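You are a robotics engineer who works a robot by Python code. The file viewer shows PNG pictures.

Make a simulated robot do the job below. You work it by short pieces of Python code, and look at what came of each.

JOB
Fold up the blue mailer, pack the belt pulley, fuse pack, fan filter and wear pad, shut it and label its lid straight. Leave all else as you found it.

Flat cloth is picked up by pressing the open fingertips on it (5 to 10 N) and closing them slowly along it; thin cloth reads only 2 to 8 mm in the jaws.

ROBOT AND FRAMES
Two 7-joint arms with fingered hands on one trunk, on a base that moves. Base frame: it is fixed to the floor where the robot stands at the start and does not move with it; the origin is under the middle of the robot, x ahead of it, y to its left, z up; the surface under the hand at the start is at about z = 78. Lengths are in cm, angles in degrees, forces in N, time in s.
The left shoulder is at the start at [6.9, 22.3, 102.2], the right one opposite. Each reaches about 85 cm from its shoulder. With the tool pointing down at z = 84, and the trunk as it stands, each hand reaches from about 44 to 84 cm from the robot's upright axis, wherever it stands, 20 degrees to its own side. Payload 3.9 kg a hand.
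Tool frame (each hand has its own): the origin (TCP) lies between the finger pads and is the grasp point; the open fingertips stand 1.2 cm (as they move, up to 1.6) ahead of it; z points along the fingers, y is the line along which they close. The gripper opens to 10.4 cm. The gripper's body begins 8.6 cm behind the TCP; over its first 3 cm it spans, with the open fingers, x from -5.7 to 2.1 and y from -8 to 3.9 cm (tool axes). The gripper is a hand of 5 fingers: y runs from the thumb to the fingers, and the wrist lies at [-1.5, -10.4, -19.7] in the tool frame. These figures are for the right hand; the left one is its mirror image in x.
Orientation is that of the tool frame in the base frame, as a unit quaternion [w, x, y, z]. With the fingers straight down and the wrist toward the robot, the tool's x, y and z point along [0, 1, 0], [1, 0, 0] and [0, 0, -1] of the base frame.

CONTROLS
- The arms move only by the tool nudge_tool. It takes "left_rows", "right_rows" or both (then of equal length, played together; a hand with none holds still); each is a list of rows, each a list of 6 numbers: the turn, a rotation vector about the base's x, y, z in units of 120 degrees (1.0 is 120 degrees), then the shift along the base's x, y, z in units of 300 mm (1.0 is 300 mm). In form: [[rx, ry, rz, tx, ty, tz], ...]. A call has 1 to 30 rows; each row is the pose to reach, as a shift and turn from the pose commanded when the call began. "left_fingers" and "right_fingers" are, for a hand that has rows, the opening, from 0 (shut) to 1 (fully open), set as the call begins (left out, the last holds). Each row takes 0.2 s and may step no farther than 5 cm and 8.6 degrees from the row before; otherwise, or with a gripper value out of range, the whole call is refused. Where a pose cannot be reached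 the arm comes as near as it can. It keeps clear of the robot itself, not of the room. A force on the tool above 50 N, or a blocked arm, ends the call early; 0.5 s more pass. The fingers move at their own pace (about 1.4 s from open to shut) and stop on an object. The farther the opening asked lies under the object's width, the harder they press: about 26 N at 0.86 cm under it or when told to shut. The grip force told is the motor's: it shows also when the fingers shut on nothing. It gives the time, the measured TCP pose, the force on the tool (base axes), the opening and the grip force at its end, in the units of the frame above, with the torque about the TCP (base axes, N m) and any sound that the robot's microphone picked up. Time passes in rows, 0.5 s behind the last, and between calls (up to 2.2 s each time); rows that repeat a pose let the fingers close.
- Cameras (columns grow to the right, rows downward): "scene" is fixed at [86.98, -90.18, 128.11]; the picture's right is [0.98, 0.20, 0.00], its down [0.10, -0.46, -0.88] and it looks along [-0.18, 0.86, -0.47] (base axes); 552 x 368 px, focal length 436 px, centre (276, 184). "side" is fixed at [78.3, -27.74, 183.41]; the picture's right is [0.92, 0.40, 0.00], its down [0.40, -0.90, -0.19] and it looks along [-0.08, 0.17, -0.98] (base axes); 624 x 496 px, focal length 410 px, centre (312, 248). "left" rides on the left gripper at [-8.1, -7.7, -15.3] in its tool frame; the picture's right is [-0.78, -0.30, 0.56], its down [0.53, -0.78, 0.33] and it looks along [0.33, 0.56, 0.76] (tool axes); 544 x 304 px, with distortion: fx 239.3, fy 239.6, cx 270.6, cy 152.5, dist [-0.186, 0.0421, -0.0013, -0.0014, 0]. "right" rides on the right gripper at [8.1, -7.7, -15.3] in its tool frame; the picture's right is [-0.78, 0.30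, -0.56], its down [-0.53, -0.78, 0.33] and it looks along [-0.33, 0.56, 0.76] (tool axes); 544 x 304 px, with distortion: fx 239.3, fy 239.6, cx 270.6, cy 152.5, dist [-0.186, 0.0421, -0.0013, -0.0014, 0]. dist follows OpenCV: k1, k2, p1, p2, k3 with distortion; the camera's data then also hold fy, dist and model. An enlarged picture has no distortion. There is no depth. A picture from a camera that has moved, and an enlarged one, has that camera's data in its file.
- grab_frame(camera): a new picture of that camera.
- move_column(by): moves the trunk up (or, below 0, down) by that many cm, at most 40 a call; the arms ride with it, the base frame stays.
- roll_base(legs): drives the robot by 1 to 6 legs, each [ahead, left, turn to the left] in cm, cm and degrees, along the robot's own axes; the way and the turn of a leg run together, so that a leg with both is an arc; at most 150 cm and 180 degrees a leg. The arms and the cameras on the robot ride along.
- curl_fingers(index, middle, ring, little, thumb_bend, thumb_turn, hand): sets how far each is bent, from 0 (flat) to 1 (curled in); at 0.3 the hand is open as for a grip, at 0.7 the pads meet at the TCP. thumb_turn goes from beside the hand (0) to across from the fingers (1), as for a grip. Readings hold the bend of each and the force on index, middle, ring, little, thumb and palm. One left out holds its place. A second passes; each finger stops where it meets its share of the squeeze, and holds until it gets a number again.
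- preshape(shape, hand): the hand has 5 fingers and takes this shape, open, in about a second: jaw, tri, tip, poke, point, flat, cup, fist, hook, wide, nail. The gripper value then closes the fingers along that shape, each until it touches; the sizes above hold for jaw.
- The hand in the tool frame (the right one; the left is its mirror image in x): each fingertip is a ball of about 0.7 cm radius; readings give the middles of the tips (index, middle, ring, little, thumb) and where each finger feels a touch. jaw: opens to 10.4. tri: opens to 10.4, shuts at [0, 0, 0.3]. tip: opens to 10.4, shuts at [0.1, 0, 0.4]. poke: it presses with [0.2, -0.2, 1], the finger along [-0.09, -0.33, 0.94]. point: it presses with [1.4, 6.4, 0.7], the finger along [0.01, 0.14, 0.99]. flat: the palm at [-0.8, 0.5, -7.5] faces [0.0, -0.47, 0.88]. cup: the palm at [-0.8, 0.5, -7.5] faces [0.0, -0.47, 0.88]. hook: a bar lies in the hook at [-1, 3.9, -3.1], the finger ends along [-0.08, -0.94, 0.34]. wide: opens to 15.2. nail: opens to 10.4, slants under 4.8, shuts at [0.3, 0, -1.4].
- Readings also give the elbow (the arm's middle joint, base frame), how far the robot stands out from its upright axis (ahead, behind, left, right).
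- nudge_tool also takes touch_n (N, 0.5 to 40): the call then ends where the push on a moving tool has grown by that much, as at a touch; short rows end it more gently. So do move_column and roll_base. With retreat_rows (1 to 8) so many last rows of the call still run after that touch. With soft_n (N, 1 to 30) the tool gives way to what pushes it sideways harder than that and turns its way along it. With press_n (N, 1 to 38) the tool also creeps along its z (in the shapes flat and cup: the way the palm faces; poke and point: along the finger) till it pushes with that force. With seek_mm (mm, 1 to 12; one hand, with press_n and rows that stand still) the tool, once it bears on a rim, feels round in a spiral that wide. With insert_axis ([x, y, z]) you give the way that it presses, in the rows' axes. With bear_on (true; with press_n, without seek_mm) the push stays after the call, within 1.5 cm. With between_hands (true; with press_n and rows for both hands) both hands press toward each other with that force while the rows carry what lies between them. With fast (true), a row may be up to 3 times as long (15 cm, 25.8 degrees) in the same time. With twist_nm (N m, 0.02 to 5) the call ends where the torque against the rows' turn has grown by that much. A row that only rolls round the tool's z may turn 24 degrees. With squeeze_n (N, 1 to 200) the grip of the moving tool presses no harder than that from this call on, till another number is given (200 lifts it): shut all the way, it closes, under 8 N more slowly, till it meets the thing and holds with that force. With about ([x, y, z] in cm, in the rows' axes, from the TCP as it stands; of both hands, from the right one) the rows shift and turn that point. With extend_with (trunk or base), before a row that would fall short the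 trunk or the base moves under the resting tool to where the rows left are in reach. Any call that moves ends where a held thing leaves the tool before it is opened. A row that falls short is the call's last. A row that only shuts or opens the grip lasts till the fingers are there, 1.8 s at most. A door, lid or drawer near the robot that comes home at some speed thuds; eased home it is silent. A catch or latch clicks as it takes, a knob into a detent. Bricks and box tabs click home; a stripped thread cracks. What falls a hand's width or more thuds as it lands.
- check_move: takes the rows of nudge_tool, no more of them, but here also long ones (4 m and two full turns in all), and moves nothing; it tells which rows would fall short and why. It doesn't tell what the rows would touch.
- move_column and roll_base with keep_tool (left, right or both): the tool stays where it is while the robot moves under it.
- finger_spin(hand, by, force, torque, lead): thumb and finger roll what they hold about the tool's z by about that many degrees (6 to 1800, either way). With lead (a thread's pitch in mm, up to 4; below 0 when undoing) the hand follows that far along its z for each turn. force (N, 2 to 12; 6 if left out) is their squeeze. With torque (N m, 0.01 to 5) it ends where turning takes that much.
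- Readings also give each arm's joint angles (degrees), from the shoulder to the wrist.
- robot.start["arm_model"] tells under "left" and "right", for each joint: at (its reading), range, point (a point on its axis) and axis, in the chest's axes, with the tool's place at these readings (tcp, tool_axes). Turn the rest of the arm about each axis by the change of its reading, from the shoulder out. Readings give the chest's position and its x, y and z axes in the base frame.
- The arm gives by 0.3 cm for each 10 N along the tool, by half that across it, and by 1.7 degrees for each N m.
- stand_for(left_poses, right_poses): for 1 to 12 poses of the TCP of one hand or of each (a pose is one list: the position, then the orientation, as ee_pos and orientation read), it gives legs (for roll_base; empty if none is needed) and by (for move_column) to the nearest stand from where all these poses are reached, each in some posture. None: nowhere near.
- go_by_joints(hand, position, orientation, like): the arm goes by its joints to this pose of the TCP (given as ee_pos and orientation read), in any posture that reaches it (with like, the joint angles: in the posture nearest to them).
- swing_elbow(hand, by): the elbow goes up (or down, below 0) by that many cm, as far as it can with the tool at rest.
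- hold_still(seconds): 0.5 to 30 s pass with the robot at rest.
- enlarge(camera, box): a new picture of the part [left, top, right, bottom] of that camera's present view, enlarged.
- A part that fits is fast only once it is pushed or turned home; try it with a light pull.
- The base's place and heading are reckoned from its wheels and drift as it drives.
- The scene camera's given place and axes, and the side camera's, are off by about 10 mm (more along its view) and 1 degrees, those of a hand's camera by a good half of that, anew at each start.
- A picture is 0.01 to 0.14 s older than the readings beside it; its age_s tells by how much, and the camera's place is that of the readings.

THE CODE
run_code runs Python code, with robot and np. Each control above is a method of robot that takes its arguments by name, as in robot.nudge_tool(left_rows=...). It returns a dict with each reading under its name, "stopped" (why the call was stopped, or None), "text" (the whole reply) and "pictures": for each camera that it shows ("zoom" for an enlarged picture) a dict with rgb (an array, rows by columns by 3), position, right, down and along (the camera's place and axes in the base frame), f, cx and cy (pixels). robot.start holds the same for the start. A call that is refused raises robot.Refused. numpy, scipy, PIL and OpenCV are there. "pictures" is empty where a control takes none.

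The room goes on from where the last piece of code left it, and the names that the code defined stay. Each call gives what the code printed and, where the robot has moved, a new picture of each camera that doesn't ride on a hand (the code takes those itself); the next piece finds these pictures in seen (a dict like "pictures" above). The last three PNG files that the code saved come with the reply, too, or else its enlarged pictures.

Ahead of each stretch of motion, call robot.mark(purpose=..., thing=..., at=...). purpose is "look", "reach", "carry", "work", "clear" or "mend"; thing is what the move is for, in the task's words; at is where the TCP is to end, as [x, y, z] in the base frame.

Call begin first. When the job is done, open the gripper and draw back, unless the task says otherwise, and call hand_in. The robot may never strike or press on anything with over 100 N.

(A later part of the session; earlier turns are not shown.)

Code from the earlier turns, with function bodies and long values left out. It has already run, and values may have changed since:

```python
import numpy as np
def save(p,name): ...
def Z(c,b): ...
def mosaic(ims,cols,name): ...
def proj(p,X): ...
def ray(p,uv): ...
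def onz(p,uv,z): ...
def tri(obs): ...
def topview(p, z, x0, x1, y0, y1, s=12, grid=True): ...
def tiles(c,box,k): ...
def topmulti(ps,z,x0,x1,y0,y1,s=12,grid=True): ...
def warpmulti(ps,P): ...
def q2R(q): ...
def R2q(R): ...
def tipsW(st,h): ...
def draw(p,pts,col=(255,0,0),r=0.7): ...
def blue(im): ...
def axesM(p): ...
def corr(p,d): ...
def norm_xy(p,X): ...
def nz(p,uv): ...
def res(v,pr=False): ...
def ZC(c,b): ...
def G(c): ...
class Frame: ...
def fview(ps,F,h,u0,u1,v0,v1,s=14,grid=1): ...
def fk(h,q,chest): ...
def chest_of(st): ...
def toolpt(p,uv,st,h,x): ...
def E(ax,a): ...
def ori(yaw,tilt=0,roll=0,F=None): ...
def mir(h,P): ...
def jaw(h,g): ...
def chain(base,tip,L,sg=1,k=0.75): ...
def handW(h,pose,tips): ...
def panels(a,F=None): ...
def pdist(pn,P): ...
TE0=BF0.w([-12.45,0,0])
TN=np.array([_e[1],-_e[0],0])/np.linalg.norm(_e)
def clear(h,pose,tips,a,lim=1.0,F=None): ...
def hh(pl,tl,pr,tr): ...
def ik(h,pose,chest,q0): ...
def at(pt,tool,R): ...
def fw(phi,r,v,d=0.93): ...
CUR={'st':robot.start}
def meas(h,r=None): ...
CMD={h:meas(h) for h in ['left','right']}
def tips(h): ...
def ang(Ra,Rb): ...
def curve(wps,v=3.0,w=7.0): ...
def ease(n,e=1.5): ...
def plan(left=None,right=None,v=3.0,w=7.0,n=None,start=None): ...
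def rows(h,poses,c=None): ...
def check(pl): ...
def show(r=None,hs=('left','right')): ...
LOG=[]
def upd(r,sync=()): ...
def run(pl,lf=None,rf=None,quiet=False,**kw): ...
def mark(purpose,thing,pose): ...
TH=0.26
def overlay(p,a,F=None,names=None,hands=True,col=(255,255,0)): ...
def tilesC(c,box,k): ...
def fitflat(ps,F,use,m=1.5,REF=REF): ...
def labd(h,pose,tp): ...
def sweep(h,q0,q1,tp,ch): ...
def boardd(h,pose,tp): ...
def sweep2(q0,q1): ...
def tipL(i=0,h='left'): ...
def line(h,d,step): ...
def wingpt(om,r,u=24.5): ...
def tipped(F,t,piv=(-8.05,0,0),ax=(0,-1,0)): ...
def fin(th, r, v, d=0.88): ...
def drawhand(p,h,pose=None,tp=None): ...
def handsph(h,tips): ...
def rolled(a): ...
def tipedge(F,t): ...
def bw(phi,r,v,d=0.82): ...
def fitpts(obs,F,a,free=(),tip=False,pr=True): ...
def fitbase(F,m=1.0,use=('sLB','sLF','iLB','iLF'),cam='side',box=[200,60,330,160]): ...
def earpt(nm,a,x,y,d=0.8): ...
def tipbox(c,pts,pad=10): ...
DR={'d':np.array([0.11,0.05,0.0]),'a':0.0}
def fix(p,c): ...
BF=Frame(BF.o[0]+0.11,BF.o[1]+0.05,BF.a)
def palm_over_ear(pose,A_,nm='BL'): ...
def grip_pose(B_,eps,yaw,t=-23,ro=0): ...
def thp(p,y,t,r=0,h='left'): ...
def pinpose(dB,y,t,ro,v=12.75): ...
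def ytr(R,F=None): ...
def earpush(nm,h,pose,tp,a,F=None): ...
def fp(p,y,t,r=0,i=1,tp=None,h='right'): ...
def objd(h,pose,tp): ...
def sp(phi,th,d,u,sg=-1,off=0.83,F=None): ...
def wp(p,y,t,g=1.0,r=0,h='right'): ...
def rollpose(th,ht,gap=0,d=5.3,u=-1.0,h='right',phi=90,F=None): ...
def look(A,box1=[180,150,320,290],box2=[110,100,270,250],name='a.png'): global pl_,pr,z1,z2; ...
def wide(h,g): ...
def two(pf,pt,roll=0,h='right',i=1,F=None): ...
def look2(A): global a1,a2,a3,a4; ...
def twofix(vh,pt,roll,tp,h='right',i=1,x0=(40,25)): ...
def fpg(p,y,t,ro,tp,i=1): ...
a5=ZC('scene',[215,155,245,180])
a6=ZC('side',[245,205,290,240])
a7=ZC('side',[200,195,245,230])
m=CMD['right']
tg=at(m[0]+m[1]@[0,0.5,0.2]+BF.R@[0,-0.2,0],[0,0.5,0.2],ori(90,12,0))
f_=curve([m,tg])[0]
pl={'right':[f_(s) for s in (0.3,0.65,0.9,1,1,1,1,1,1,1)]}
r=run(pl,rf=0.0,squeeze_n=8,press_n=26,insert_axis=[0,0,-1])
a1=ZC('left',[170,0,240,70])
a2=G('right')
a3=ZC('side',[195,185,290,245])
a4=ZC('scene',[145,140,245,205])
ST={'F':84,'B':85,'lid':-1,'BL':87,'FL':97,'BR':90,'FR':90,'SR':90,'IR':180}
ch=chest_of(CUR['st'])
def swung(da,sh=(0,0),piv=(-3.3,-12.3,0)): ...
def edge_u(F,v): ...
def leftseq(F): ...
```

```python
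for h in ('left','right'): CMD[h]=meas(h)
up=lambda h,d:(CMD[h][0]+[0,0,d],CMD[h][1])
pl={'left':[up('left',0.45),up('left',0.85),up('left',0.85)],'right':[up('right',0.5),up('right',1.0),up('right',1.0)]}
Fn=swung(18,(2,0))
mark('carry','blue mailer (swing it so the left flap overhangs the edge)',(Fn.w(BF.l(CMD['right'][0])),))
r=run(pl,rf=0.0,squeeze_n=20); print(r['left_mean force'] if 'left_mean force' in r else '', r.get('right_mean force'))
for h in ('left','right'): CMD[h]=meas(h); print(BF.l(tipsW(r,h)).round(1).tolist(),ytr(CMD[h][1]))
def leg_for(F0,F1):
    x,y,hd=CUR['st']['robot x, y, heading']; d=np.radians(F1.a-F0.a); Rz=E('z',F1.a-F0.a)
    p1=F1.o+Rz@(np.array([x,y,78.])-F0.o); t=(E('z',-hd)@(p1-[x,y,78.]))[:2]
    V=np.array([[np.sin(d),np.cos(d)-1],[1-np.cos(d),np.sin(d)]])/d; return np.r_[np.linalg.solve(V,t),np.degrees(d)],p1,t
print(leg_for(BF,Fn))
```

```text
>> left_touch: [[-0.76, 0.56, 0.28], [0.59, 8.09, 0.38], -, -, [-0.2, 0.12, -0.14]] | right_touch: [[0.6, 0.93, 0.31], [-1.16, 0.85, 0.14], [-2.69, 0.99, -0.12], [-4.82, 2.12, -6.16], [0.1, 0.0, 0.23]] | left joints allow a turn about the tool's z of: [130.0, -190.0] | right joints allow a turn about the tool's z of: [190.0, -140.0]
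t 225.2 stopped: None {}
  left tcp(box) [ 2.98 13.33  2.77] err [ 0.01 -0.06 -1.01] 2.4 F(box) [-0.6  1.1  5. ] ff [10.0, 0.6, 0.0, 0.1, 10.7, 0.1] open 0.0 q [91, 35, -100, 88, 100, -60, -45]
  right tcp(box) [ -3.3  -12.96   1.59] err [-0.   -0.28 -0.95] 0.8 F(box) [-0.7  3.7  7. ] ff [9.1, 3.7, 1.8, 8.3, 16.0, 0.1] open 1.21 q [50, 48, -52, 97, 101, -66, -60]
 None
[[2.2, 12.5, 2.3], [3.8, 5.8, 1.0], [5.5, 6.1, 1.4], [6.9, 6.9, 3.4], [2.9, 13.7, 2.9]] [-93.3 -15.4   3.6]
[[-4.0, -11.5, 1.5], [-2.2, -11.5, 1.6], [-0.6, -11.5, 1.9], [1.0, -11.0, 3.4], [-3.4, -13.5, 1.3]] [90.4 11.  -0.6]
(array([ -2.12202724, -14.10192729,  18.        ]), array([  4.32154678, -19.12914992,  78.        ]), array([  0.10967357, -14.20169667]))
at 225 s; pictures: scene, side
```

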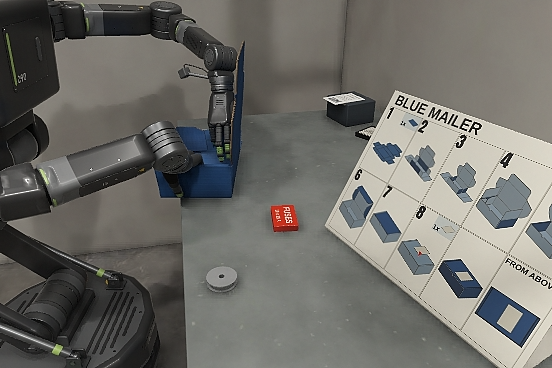

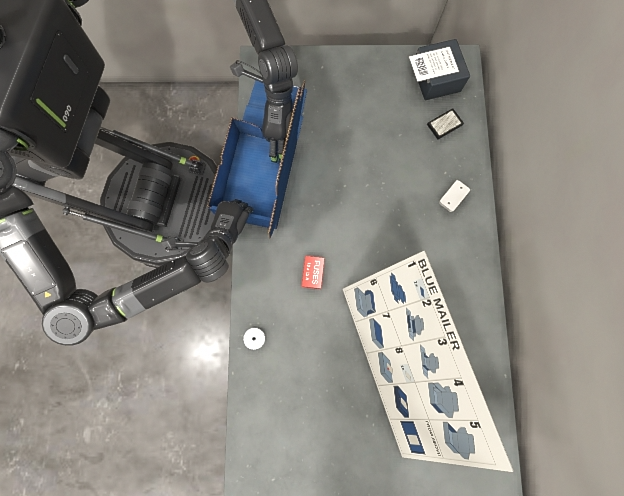

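```python
pl={'left':[up('left',0.3)],'right':[up('right',0.45)]}
r=run(pl)
for h in ('left','right'): CMD[h]=meas(h)
def robotF(st=None):
    x,y,hd=(st or CUR['st'])['robot x, y, heading']; return Frame(x,y,hd)
def carried(F,R0_,R1_):
    o=R1_.w(R0_.l(F.o)); return Frame(o[0],o[1],F.a+R1_.a-R0_.a)
Rb0=robotF(); lg,_,_=leg_for(BF,Fn); H0={h:meas(h) for h in ('left','right')}
r=upd(robot.roll_base(legs=[[float(round(x,1)) for x in lg]]),sync=('left','right'))
BFold=BF; BF=carried(BF,Rb0,robotF()); print(r['robot x, y, heading'],BF.o,BF.a); show(r)
for h in ('left','right'): print(BF.l(tipsW(r,h)).round(1).tolist(),ytr(CMD[h][1]))
look(ST,[150,70,350,270],[90,30,310,230])
```

```text
>> left_touch: [[-0.68, 0.52, 0.39], -, -, -, [-0.1, 0.24, -0.14]] | right_touch: [[0.64, 0.87, 0.31], [-1.08, 0.93, 0.14], [-2.73, 0.97, -0.09], [-4.85, 2.13, -6.19], [0.12, -0.01, 0.15]] | left joints allow a turn about the tool's z of: [140.0, -190.0] | right joints allow a turn about the tool's z of: [190.0, -140.0]
t 226.7 stopped: None {}
  left tcp(box) [ 3.08 13.42  2.95] err [ 0.1   0.09 -0.12] 0.4 F(box) [ 0.5 -0.4  0.1] ff [9.0, 0.0, 0.0, 0.1, 9.6, 0.0] open 0.0 q [92, 36, -100, 89, 99, -60, -44]
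  right tcp(box) [ -3.29 -13.17   1.77] err [ 0.02 -0.21 -0.27] 0.6 F(box) [ 0.1 -0.4  3. ] ff [7.8, 3.5, 1.8, 5.8, 16.5, 0.0] open 1.22 q [50, 48, -52, 97, 102, -66, -60]
  >> left_touch: [[-0.69, 0.48, 0.29], -, -, -, [-0.03, 0.18, -0.07]] | right_touch: [[0.63, 0.8, 0.32], [-1.22, 0.91, 0.17], [-2.68, 0.9, -0.11], [-4.99, 2.05, -6.14], [0.05, -0.09, 0.14]]
[4.37, -19.17, 29.8] [45.61424403  3.60053819 78.        ] 30.574564784628155
t 228.7 stopped: None {}
  left tcp(box) [ 3.05 12.94  2.98] err [0. 0. 0.] 0.0 F(box) [0.9 1.8 0.6] ff [8.9, 0.0, 0.0, 0.0, 9.7, 0.1] open 0.0 q [92, 36, -100, 89, 99, -60, -44]
  right tcp(box) [ -3.48 -13.47   1.6 ] err [0. 0. 0.] 0.0 F(box) [-0.3 -0.4  3.4] ff [7.6, 3.4, 1.8, 5.8, 17.5, 0.1] open 1.22 q [50, 48, -52, 97, 102, -67, -60]
[[2.3, 12.1, 2.5], [3.7, 5.2, 1.4], [5.6, 5.7, 1.6], [7.0, 6.5, 3.6], [2.9, 13.3, 3.1]] [-93.6 -15.8   3.6]
[[-4.1, -12.1, 1.5], [-2.3, -12.0, 1.5], [-0.7, -12.0, 1.9], [0.8, -11.4, 3.3], [-3.6, -14.0, 1.3]] [90.2 10.9  0.1]
at 229 s; pictures: scene, side, a.png
```

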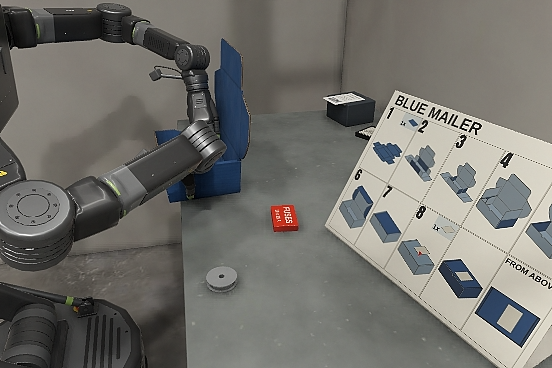

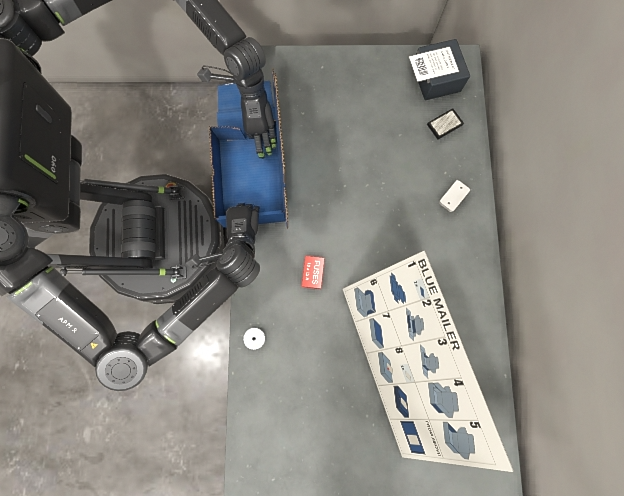

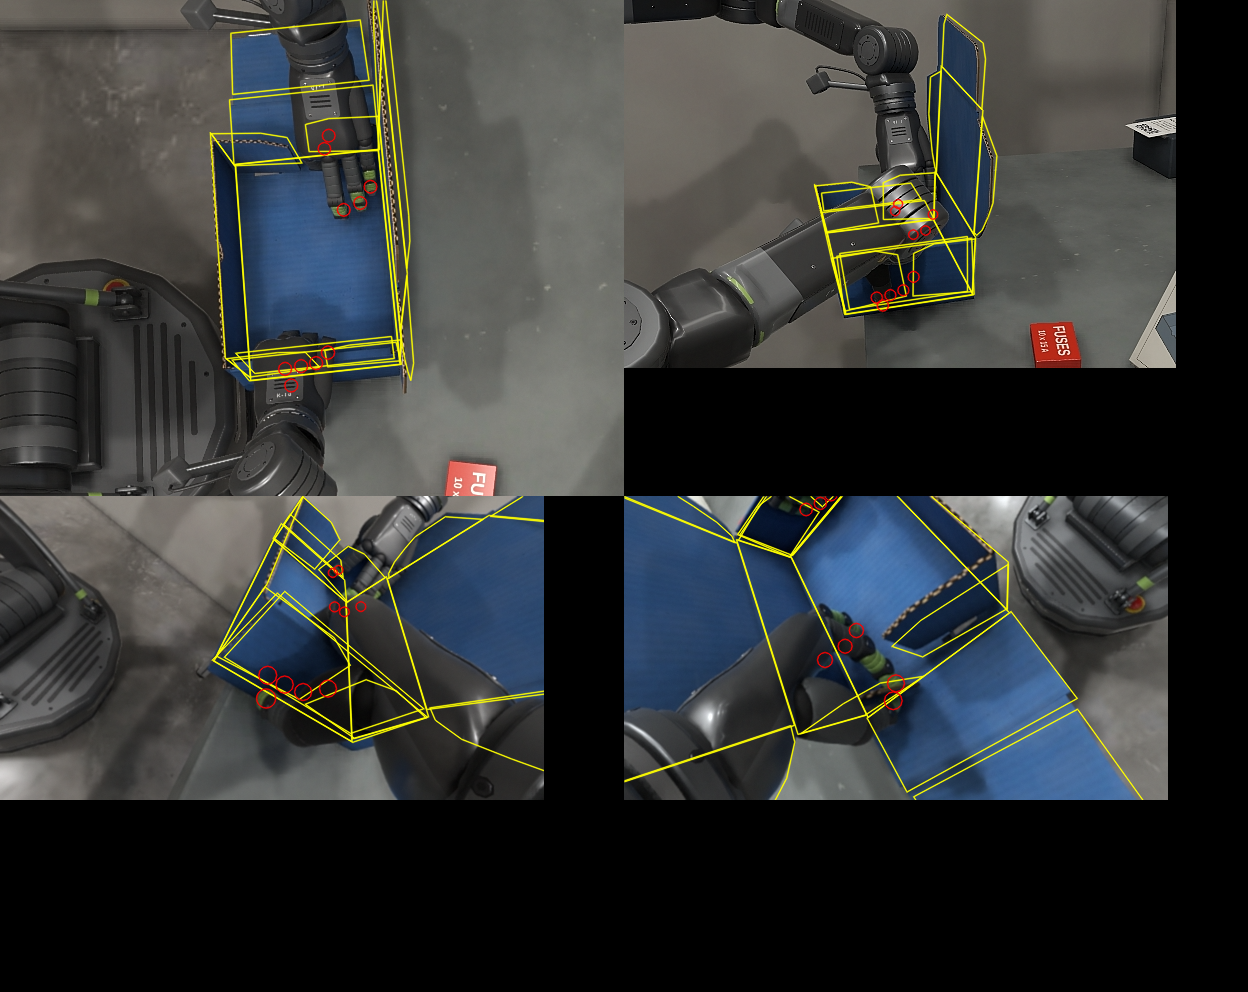

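```python
z1=ZC('side',[195,70,305,170]); z3=ZC('side',[195,160,305,250]); z2=ZC('scene',[140,110,260,210]); pl_=ZC('left',[230,20,544,304]); pr=ZC('right',[180,0,460,270])
mosaic([overlay(z1,ST),overlay(z3,ST),overlay(z2,ST),overlay(pl_,ST)],2,'a.png')
mosaic([z1['rgb'],z3['rgb'],pr['rgb'],pl_['rgb']],2,'b.png')
```

```text
at 229 s; pictures: a.png, b.png
```

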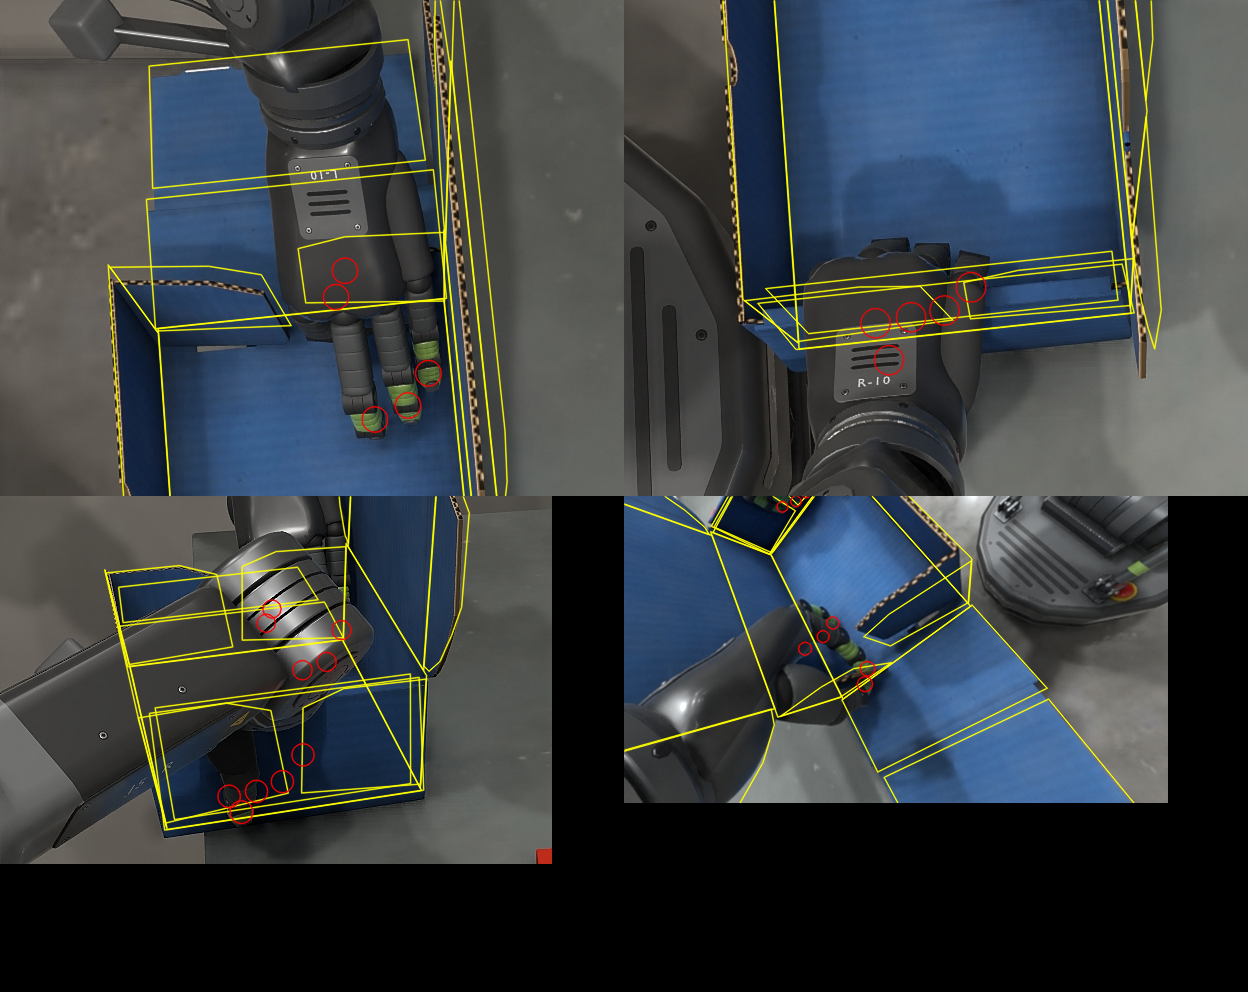

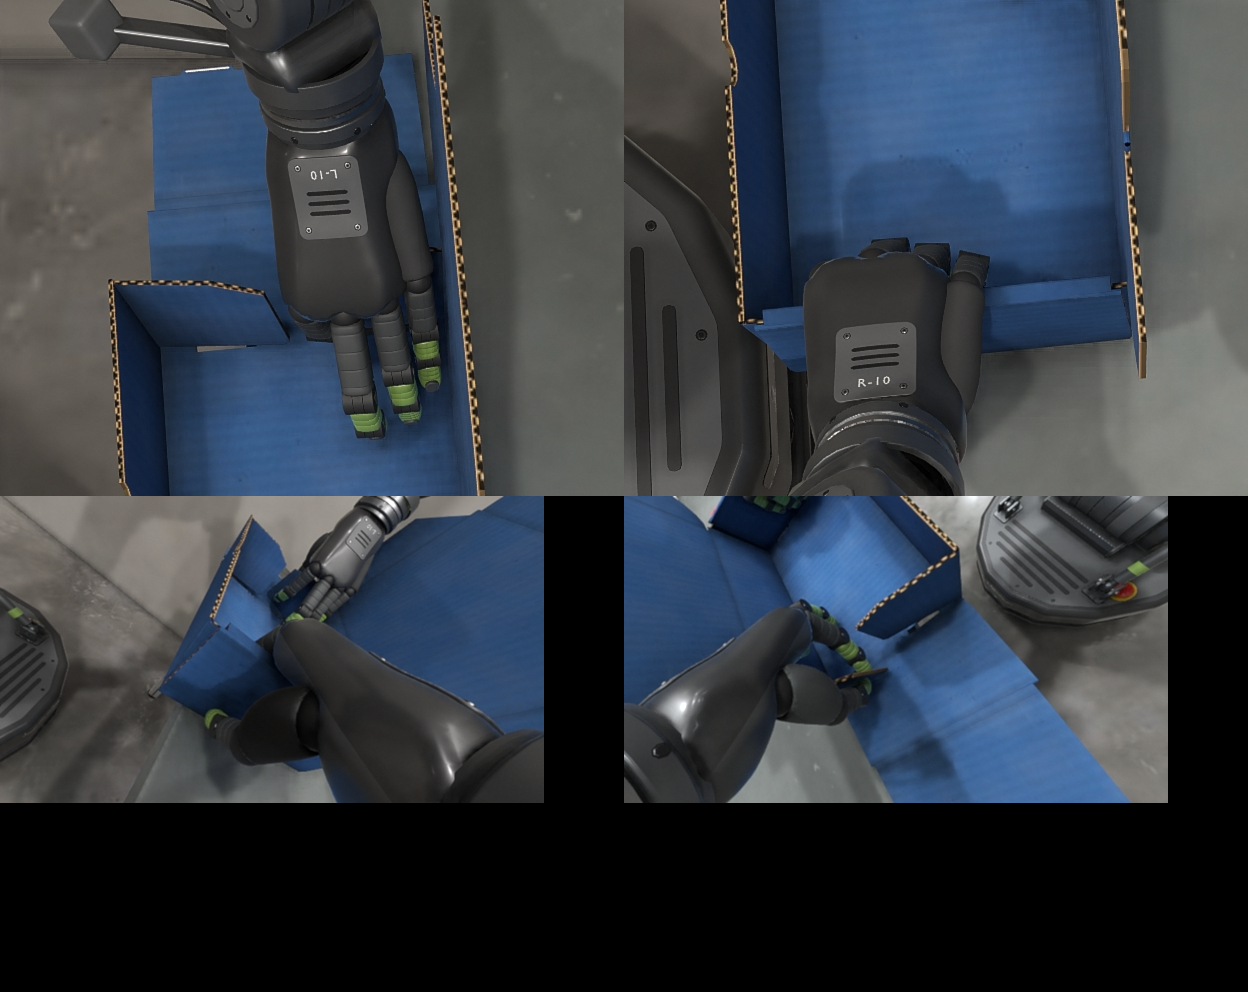

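```python
P_=lambda x,y:np.array([x,y],float)
oS=[(z1,P_(111,282),'F',(7.95,-12.3)),(z1,P_(148,211),'SL',(8,8.2,.13)),(z1,P_(152,78),'IL',(7.75,7.5,.13)),(z1,P_(413,54),'IL',(7.75,-7.5,.13)),(z3,P_(117,321),'F',(7.95,12.3)),(z3,P_(506,337),'base',(8.2,-12.73))]
oH=[(pl_,P_(333,56),'F',(7.95,-12.3)),(pl_,P_(415,187),'SL',(8,8.2,.13)),(pr,P_(213,125),'F',(7.95,12.3)),(pr,P_(251,21),'F',(7.95,-12.3))]
Fs,As=fitpts(oS,BF,ST,('F',)); Fh,Ah=fitpts(oH,BF,ST,('F',))
print(BF.l(Fs.o).round(2),BF.l(Fh.o).round(2))
```

```text
fit [46.03  2.66 29.97 84.8 ] res [0.09 0.09 0.03 0.05 0.1  0.04]
fit [46.1   3.11 30.67 84.33] res [0.12 0.18 0.17 0.17]
[-0.12 -1.02  0.  ] [ 0.17 -0.67  0.  ]
at 229 s; pictures: none, as the robot has not moved
```

```python
BF=Frame(46.08,2.95,30.4); DR['d']=DR['d']+np.array([0.05,0.29,0]); DR['a']=0.4
ST['F']=84.5
print([round(float(edge_u(BF,v)),1) for v in (-12.6,0,12.6,29,40)])
CMD['right']=meas('right')
mark('work','blue mailer (hold it down by the right wall)',CMD['right'])
r=run({'right':[CMD['right']]*4},press_n=18,insert_axis=[0,0,-1],bear_on=True)
mark('clear','blue mailer (let go of the back-left ear)',meas('left'))
r=upd(robot.preshape(shape='wide',hand='left'),sync=('left',)); show(r); print(r['left_fingertips'],BF.l(tipsW(r,'left')).round(1).tolist())
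ST['B']=83
look(ST,[170,60,330,250],[110,30,290,230])
```

```text
[-6.1, -4.7, -3.4, -1.6, -0.5]
  >> left_mean force: [1.46, 1.59, 0.53] | left_touch: [[-0.64, 0.5, 0.35], -, -, -, [-0.15, 0.24, -0.12]] | right_mean force: [-1.0, -1.98, 11.35] | right_still pressing with: 18 | right_touch: [[0.5, 0.88, 0.3], [-1.05, 0.97, 0.11], [-2.73, 0.95, -0.17], [-4.85, 1.96, -6.31], [0.07, -0.01, 0.17]] | right joints allow a turn about the tool's z of: [190.0, -140.0]
t 229.7 stopped: None {}
  right tcp(box) [ -3.41 -12.64   1.49] err [0. 0. 0.] 0.0 F(box) [-3.  -2.2 17.5] ff [9.2, 3.7, 1.8, 6.5, 21.4, 0.1] open 1.22 q [50, 48, -52, 97, 101, -67, -60]
  >> right_still pressing with: 18 | right_touch: [[0.67, 0.85, 0.23], [-1.09, 0.93, 0.21], [-2.71, 0.86, -0.13], [-4.87, 2.04, -6.23], [0.05, -0.01, 0.15]]
t 230.6 stopped: None {}
  left tcp(box) [ 2.81 13.82  2.91] err [0. 0. 0.] 0.0 F(box) [-0.4 -0.1  0. ] ff [0.0, 0.1, 0.0, 0.0, 0.0, 0.0] open 14.83 q [92, 36, -100, 89, 100, -60, -44]
  right tcp(box) [ -3.41 -12.64   1.49] err [0. 0. 0.] 0.2 F(box) [-2.4 -2.5 17.3] ff [9.5, 4.1, 2.0, 4.8, 20.9, 0.1] open 1.23 q [50, 48, -52, 97, 102, -66, -60]
[[-0.66, 7.94, -1.22], [1.07, 8.35, -1.24], [2.74, 8.18, -1.43], [4.52, 7.5, -3.38], [0.08, -8.06, -1.13]] [[1.7, 5.9, 1.9], [3.4, 5.4, 1.9], [5.1, 5.4, 2.2], [6.8, 5.4, 4.4], [3.1, 21.3, 6.2]]
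at 231 s; pictures: scene, side, a.png
```

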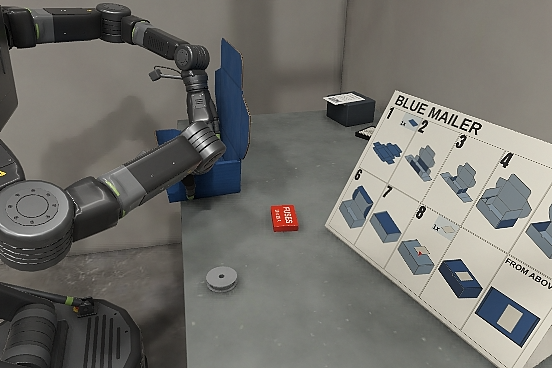

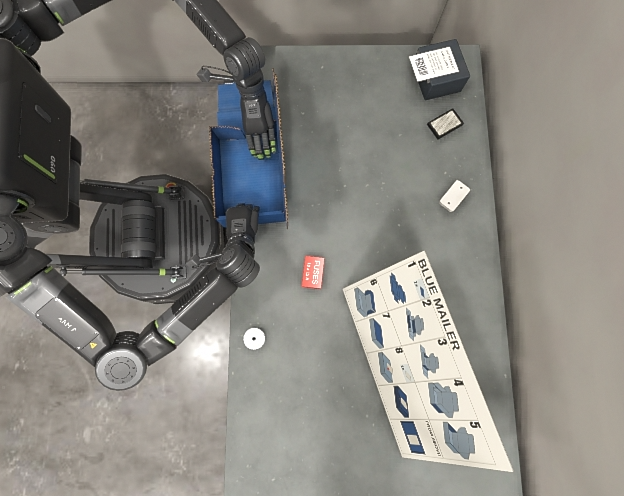

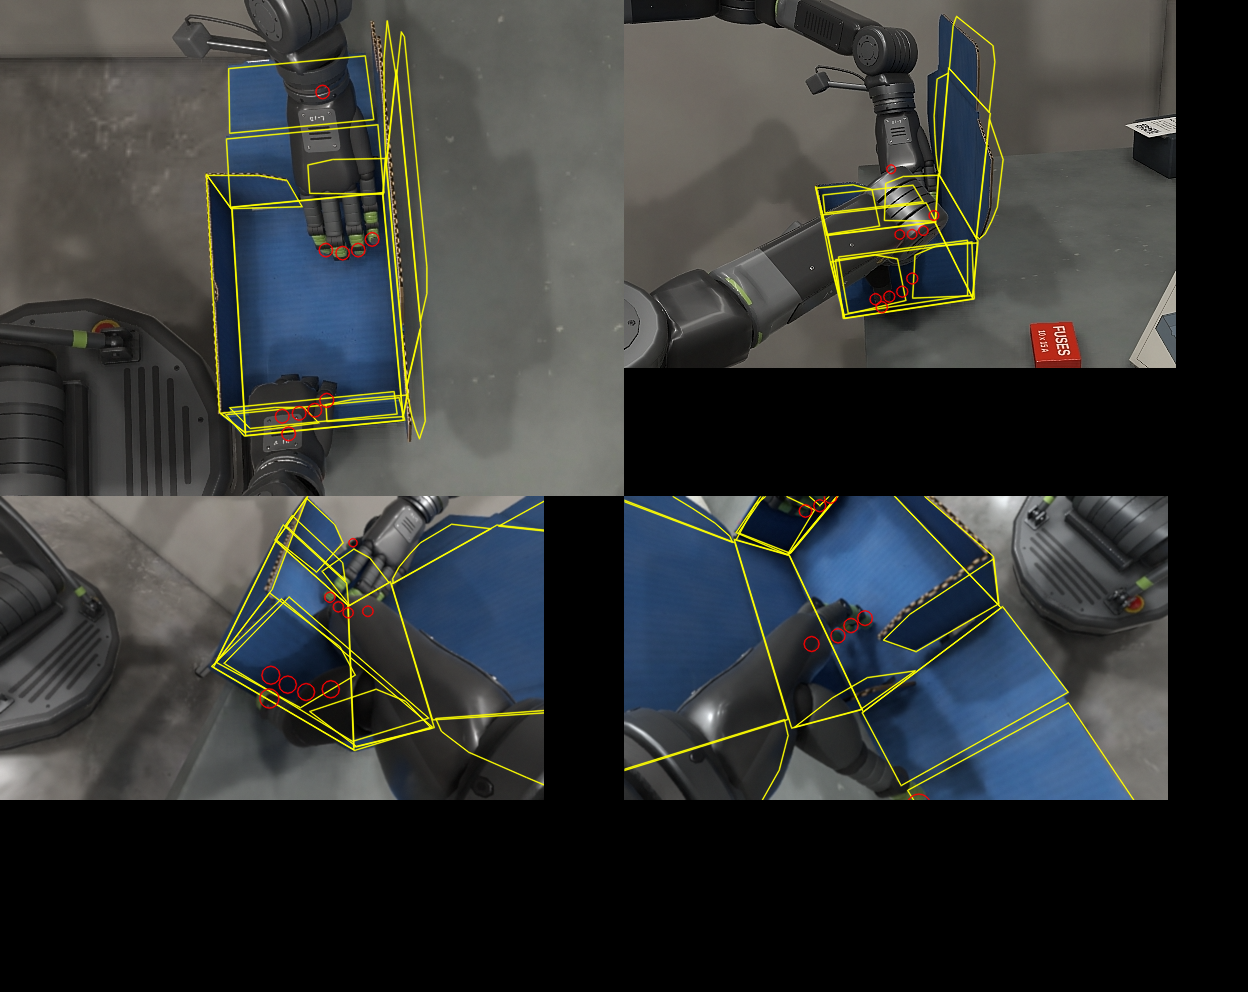

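```python
ST.update({'B':85,'BL':81})
def earpull(nm,h,pose,tp,a):
    o,ex,ey,n,poly=panels({**a,nm:0})[nm]; sg=np.sign(poly[2,1]); P,r_,N=handW(h,pose,tp); d=P-o
    x,y,z=d@ex,sg*(d@ey),d@n; rad=np.hypot(x,z); an=np.degrees(np.arctan2(z,x))
    top=np.interp(rad,[0,5.2,7.7],[7.7,7.35,6.2]); dy=np.maximum(np.maximum(y-top,0.3-y),0); dr=np.maximum(rad-7.7,0)
    re2=(r_+TH/2)**2-dy**2-dr**2; ok=(re2>0)&np.array([not s.startswith('thumb') for s in N])
    if not ok.any(): return None
    e=np.where(ok,an-np.degrees(np.arcsin(np.clip(np.sqrt(np.maximum(re2,0))/rad,0,1))),999); i=e.argmin()
    return int(round(e[i])),str(N[i]),round(float(rad[i]),1),round(float(y[i]),1)
g=0.7; tp=wide('left',g)
wA=[fpg([0.5,7.0,4.2],-88,-8,2,tp),fpg([-3.6,9.5,4.6],-76,-2,0,tp),fpg([-4.2,13.3,4.9],-66,2,0,tp)+(1.6,)]
pl=plan(left=wA,v=2.6); q=np.array(CUR['st']['left_joint angles']); ch=chest_of(CUR['st'])
for p_ in pl['left']:
    e_=earpull('FL','left',p_,tp,ST); q,er=ik('left',p_,ch,q)
    print(BF.l(p_[0]+p_[1]@tp[1]).round(1),e_,clear('left',p_,tp,{**ST,'FL':min(97,e_[0]) if e_ else 97},1.0),q.round())
def wpl(p,y,t,g=1.0,r=0): return wp(p,y,t,g,r,'left')
wO=[wpl([-4.2,12.0,9.6],-70,8),wpl([-5,16.5,10.4],-73,14),wpl([-6.8,25,6.5],-73,24),wpl([-8.4,31.2,2.2],-68,35),wpl([-8.0,31.7,-2.2],-67,40)+(2.0,)]
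pl2=plan(left=wO,start={'left':wA[-1]}); T=wide('left',1)
for p_ in pl2['left']:
    q,er=ik('left',p_,ch,q); print(BF.l(p_[0]+p_[1]@T[1]).round(1),BF.l(p_[0]+p_[1]@T[4]).round(1),clear('left',p_,T,{**ST,'FL':85},1.6),q.round(),round(er,2))
check({'left':pl['left']+pl2['left']})
```

```text
[3.1 7.6 1.9] None {'base': ('index3', 0.97)} [ 91.  36. -99.  90. 100. -59. -44.]
[1.3 6.9 3.8] None {} [ 92.  40. -98.  96. 101. -57. -40.]
[-0.4  7.4  4.3] (122, 'index2', 8.1, 6.2) {} [ 91.  45. -98. 102. 101. -53. -35.]
[-2.3  8.5  4.5] (116, 'middle3', 7.2, 3.8) {} [ 90.  51. -98. 109.  98. -49. -28.]
[-3.7  9.6  4.6] (97, 'little3', 8.2, 6.7) {'FL': ('little3', 0.06)} [ 89.  56. -99. 115.  93. -45. -21.]
[-4.3 11.   4.7] (83, 'little3', 7.4, 6.8) {'FL': ('little3', -0.01)} [ 89.  60. -99. 118.  90. -42. -16.]
[-4.3 12.7  4.9] (61, 'index2', 2.6, 7.9) {'FL': ('index2', -0.01)} [  88.   64. -100.  120.   88.  -40.  -14.]
[-4.2 13.3  4.9] (52, 'index2', 2.8, 7.9) {'FL': ('index2', -0.0)} [  88.   65. -100.  121.   87.  -39.  -13.]
[-3.6 11.4  7.8] [-11.   26.3   6.8] {'FL': ('ring3', 0.35)} [ 88.  67. -99. 121.  92. -38. -19.] 0.0
[-4.4 12.6  9.8] [-10.9  27.8   7.2] {'FL': ('middle3', 1.22)} [ 85.  72. -95. 120. 105. -37. -35.] 0.0
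[-4.9 16.  10.3] [-10.8  31.2   6.6] {} [ 81.  77. -92. 117. 120. -38. -55.] 0.0
[-5.4 18.9 10.2] [-11.2  33.9   5.5] {} [ 77.  81. -91. 114. 132. -39. -70.] 0.0
[-5.9 21.6  8.8] [-11.7  36.4   3.3] {} [ 72.  83. -91. 109. 142. -41. -85.] 0.0
[-6.6 24.2  7. ] [-12.2  38.6   0.7] {} [ 61.  84. -85. 104. 152. -44. -98.] 0.0
[-7.3 26.9  5.5] [-13.   40.8  -1.9] {} [  31.   83.  -58.   98.  158.  -49. -108.] 0.01
[-8.1 29.8  3.8] [-14.2  42.8  -4.9] {} [  -5.   74.  -17.   91.  153.  -57. -109.] 0.0
[-8.4 31.3  2. ] [-14.6  43.5  -7.6] {} [  -8.   67.  -12.   85.  150.  -62. -110.] 0.0
[-8.3 31.6  0.2] [-14.5  43.4  -9.9] {} [  -5.   62.  -13.   80.  149.  -66. -113.] 0.0
[-8.1 31.7 -1.6] [-14.3  43.2 -12.1] {} [  -2.   58.  -15.   75.  148.  -68. -115.] 0.0
[-8.  31.7 -2.2] [-14.1  43.1 -12.8] {} [  -1.   57.  -16.   73.  148.  -69. -116.] 0.0
check: every row is in reach
left fingertips at the last pose, as now bent (base frame): [[22.0, 25.1, 75.5], [23.2, 26.3, 75.8], [24.0, 27.8, 75.9], [23.6, 30.3, 77.0], [12.6, 33.0, 65.2]]
at 231 s; pictures: scene, side
```

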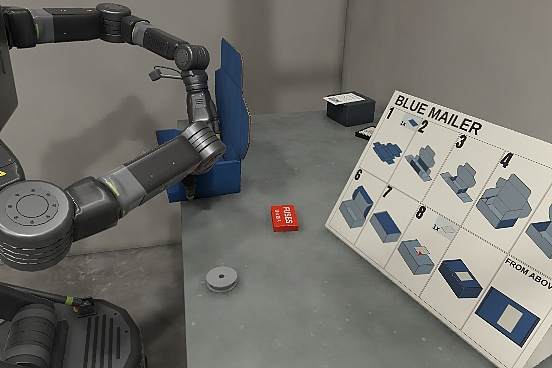

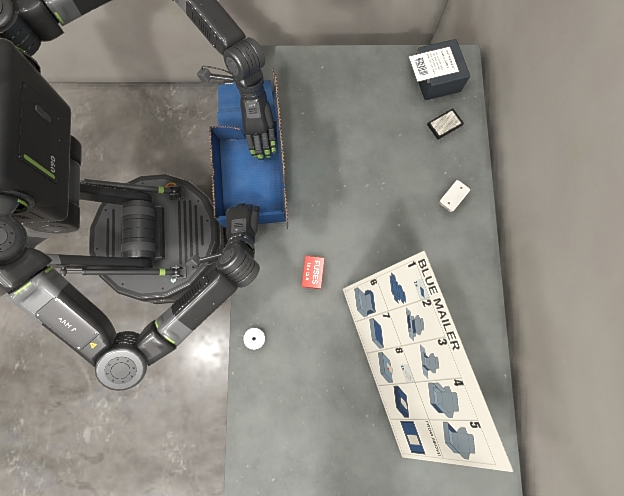

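```python
s_=G('side'); TF=Frame(TE0[0],TE0[1],np.degrees(np.arctan2(TN[1],TN[0])))
for uv,z in [((100,82),0),((190,84),0),((240,45),78),((481,45),78),((521,440),78)]: print(uv,TF.l(onz(s_,P_(*uv),z)).round(1))
q=np.array(CUR['st']['left_joint angles'])
for p_ in (pl['left']+pl2['left'])[::3]:
    q,er=ik('left',p_,ch,q); J=fk('left',q,ch)[2]; print('elbow',TF.l(J[3]).round(0),'wrist',TF.l(J[5]).round(0))
wA=[fpg([0.5,7.0,4.2],-88,-10,2,tp),fpg([-3.3,9.5,4.6],-76,-8,0,tp),fpg([-3.7,13.7,4.6],-66,-7,0,tp)+(1.6,)]
pl=plan(left=wA,v=2.6)
for p_ in pl['left']:
    e_=earpull('FL','left',p_,tp,ST); print(BF.l(p_[0]+p_[1]@tp[1]).round(1),e_,clear('left',p_,tp,{**ST,'FL':min(97,e_[0]) if e_ else 97},1.0))
```

```text
(100, 82) [-85.4  75.9 -78. ]
(190, 84) [-40.3  74.9 -78. ]
(240, 45) [-0.1 36.5  0. ]
(481, 45) [70.3 36.6  0. ]
(521, 440) [ 71.6 -70.7   0. ]
elbow [-16.  35.  31.] wrist [ 5. 14. 25.]
elbow [-22.  41.  31.] wrist [-2. 18. 25.]
elbow [-28.  44.  31.] wrist [-9. 22. 24.]
elbow [-33.  46.  31.] wrist [-10.  27.  25.]
elbow [-39.  47.  31.] wrist [-13.  38.  20.]
elbow [-44.  46.  24.] wrist [-18.  47.  10.]
elbow [-44.  42.  16.] wrist [-19.  49.   1.]
[3.1 7.5 1.9] None {'base': ('index3', 0.97)}
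[1.3 6.9 3.8] None {}
[-0.3  7.4  4.3] (122, 'index2', 8.2, 6.2) {}
[-2.3  8.6  4.5] (114, 'middle3', 7.2, 3.8) {}
[-3.5  9.8  4.6] (101, 'ring3', 6.9, 4.2) {'FL': ('little3', 0.27)}
[-4.  11.3  4.6] (84, 'little3', 7.8, 6.7) {'FL': ('little3', 0.01)}
[-3.9 13.1  4.6] (67, 'index2', 3.2, 7.7) {'FL': ('index2', 0.01)}
[-3.7 13.7  4.6] (59, 'index2', 3.5, 7.7) {'FL': ('index2', 0.01)}
at 231 s; pictures: none, as the robot has not moved
```

```python
wA[-1]=fpg([-3.7,13.5,4.6],-66,-7,0,tp)+(1.6,); pl=plan(left=wA,v=2.6)
mark('work','blue mailer (ease the front-left ear back to square)',wA[-1])
r=run(pl,lf=0.7,squeeze_n=10); print(r['left_touch'],earpull('FL','left',meas('left'),tips('left'),ST))
wO=[wpl([-3.9,12.0,9.8],-68,2),wpl([-5,16.5,10.6],-73,12),wpl([-6.8,25,6.5],-73,24),wpl([-8.4,31.4,2.6],-68,35),wpl([-8.0,31.9,-2.2],-67,40)+(2.0,)]
pl2=plan(left=wO); c=check(pl2)
if 'every row is in reach' in c['text'] and not r['stopped']:
    mark('reach','blue mailer (under the left side flap)',wO[-1])
    r=run(pl2,lf=1.0); show(r,('right',))
ST['FL']=86
look(ST,[150,40,330,200],[90,30,290,230])
```

```text
>> left_touch: [[-0.92, 4.06, -3.01], -, -, -, -] | right_still pressing with: 18 | right_touch: [[0.76, 0.87, 0.23], [-1.12, 0.9, 0.17], [-2.74, 0.9, -0.05], [-4.94, 2.02, -6.34], [0.08, 0.06, 0.26]] | left joints allow a turn about the tool's z of: [180.0, -150.0]
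t 233.3 stopped: None {}
  left tcp(box) [-6.97 18.43  5.5 ] err [ 0.19 -0.16 -0.02] 0.1 F(box) [-0.8  0.8  0.6] ff [0.6, 0.0, 0.0, 0.0, 0.1, 0.0] open 10.66 q [92, 60, -101, 119, 86, -50, -7]
[[-0.92, 4.06, -3.01], None, None, None, None] (63, 'index2', 3.5, 7.5)
check: every row is in reach
left fingertips at the last pose, as now bent (base frame): [[21.5, 25.6, 73.2], [22.5, 27.0, 73.1], [23.4, 28.3, 73.4], [23.0, 30.5, 74.4], [14.4, 31.6, 65.5]]
  >> right_still pressing with: 18 | right_touch: [[0.69, 0.87, 0.33], [-1.08, 0.87, 0.14], [-2.66, 0.96, -0.15], [-4.97, 1.84, -6.42], [0.1, -0.04, 0.18]] | left joints allow a turn about the tool's z of: [90.0, -100.0]
t 238.4 stopped: None {}
  left tcp(box) [-11.04  36.64  -8.4 ] err [0.17 0.07 0.21] 0.3 F(box) [ 0.2  0.2 -0.3] ff [0.1, 0.0, 0.0, 0.0, 0.0, 0.0] open 15.18 q [0, 59, -19, 73, 151, -69, -118]
t 238.4 stopped: None {}
  right tcp(box) [ -3.44 -12.65   1.48] err [-0.04 -0.   -0.01] 0.3 F(box) [ 0.  -2.3 17.7] ff [9.9, 4.1, 1.8, 4.3, 20.7, 0.0] open 1.3 q [50, 48, -52, 97, 102, -66, -60]
at 238 s; pictures: scene, side, a.png
```

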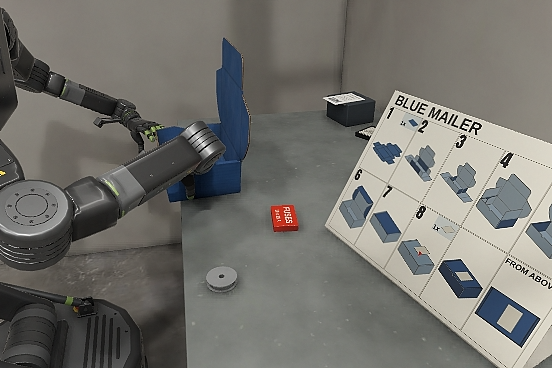

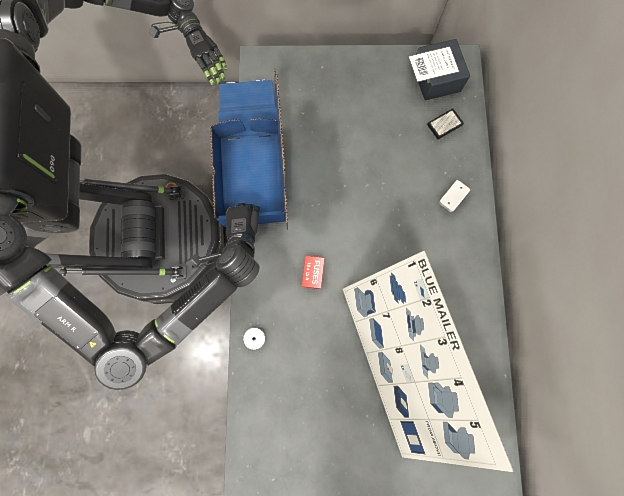

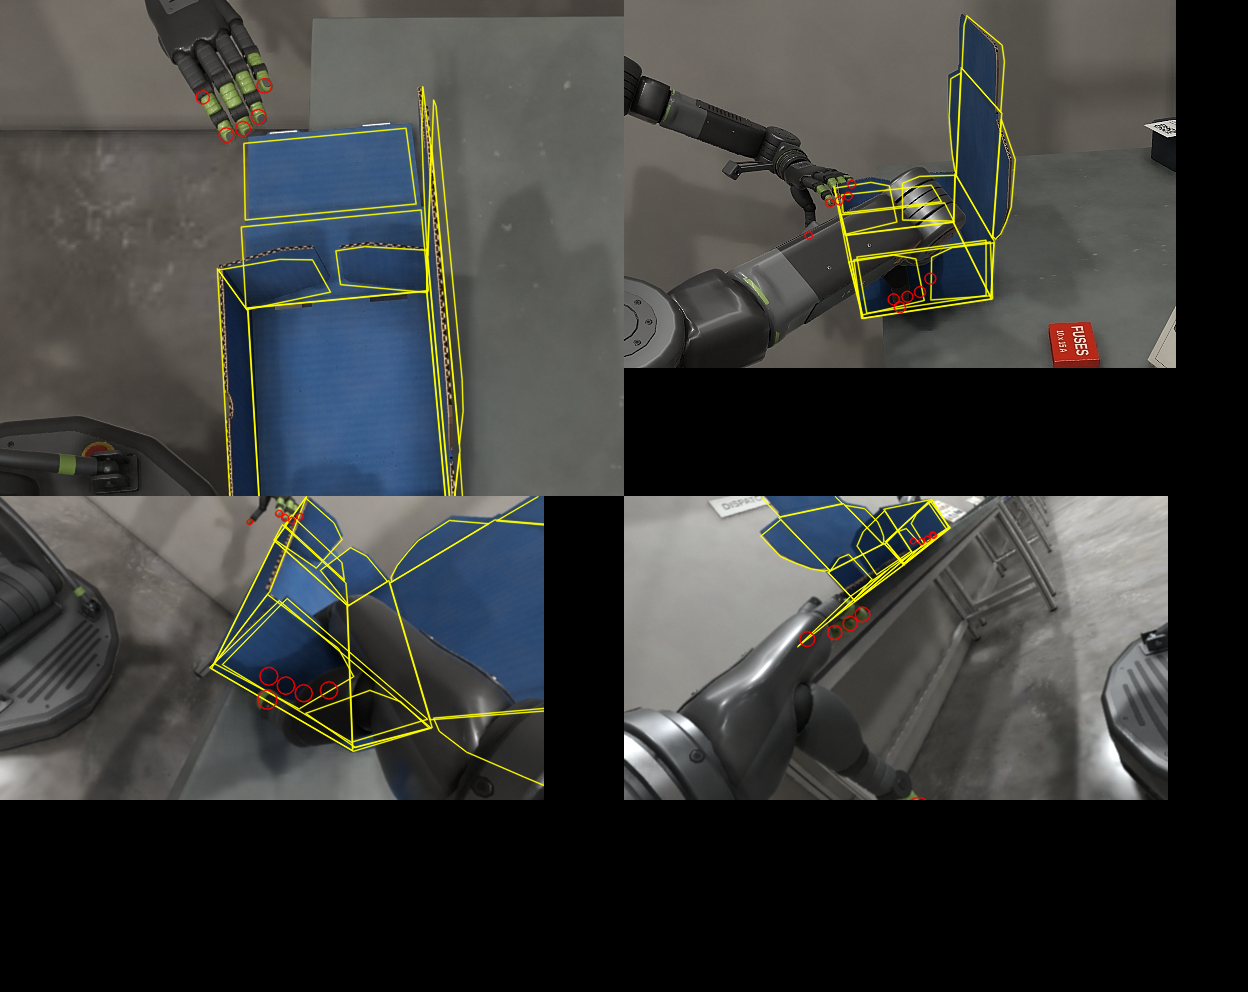

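```python
ST.update({'FL':73,'BL':77}); T=tips('left')
wU=[wpl([-6.0,27.6,-1.9],-67,41)+(2.0,),wpl(sp(10,14,5.7,-5.5,1),-69,42)+(2.0,),wpl(sp(30,22,5.4,-5.0,1),-73,42)+(2.0,),wpl(sp(52,28,5.3,-4.2,1),-79,40)+(2.0,)]
pl=plan(left=wU)
for p_ in pl['left']:
    print(BF.l(p_[0]+p_[1]@T[1]).round(1),BF.l(p_[0]+p_[1]@T[4]).round(1),clear('left',p_,T,ST,3).get('table'))
mark('work','blue mailer (raise the left side wall)',wU[-1])
r=run(pl,touch_n=3); print(r['left_touch'],BF.l(tipsW(r,'left')).round(1).tolist()); show(r,('right',))
look({**ST,'SL':52,'IL':28},[170,60,330,200],[90,30,290,230])
```

```text
[-7.7 31.1 -2.2] [-13.7  42.5 -12.9] None
[-6.7 28.9 -2.1] [-12.7  40.3 -12.9] ('little3', 2.24)
[-6.1 27.6 -1.9] [-12.1  38.9 -12.8] ('little3', 1.47)
[-5.8 27.2 -0.7] [-11.7  38.4 -11.7] ('little3', 1.26)
[-5.7 26.9  1.7] [-11.3  38.2  -9.3] ('ring3', 2.4)
[-5.5 26.4  3.9] [-10.9  37.8  -7.2] None
[-5.3 25.6  5.8] [-10.5  37.   -5.3] None
[-5.2 24.5  7.5] [-10.   36.1  -3.6] None
[-4.9 23.3  9.1] [-9.5 35.1 -2. ] None
[-4.7 21.8 10.5] [-8.8 33.9 -0.5] None
[-4.4 20.1 11.7] [-8.1 32.5  1. ] None
[-4.3 19.5 12.1] [-7.8 32.   1.4] None
  >> left_touch: [-, [1.02, 9.4, -3.27], -, -, -] | right_still pressing with: 18 | right_touch: [[0.68, 0.99, 0.59], [-1.14, 0.81, 0.27], [-2.67, 0.64, -0.01], -, [0.13, -0.18, 0.07]] | left joints allow a turn about the tool's z of: [120.0, -50.0]
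t 248.2 stopped: None {}
  left tcp(box) [-6.04 24.81  5.7 ] err [0.33 0.05 0.  ] 0.4 F(box) [-0.5  0.5 -0.6] ff [0.0, 0.9, 0.0, 0.0, 0.0, 0.0] open 15.19 q [17, 60, -21, 96, 137, -63, -87]
[None, [1.02, 9.4, -3.27], None, None, None] [[-5.6, 19.5, 12.0], [-4.0, 19.6, 12.1], [-2.2, 20.1, 12.4], [-0.8, 22.2, 13.6], [-7.5, 32.0, 1.4]]
t 248.2 stopped: None {}
  right tcp(box) [ -3.35 -12.62   1.4 ] err [ 0.06  0.02 -0.09] 1.1 F(box) [-0.9 -3.1 17.9] ff [22.6, 4.4, 1.0, 0.0, 17.4, 0.0] open 1.31 q [49, 48, -52, 96, 102, -66, -61]
at 248 s; pictures: scene, side, a.png
```

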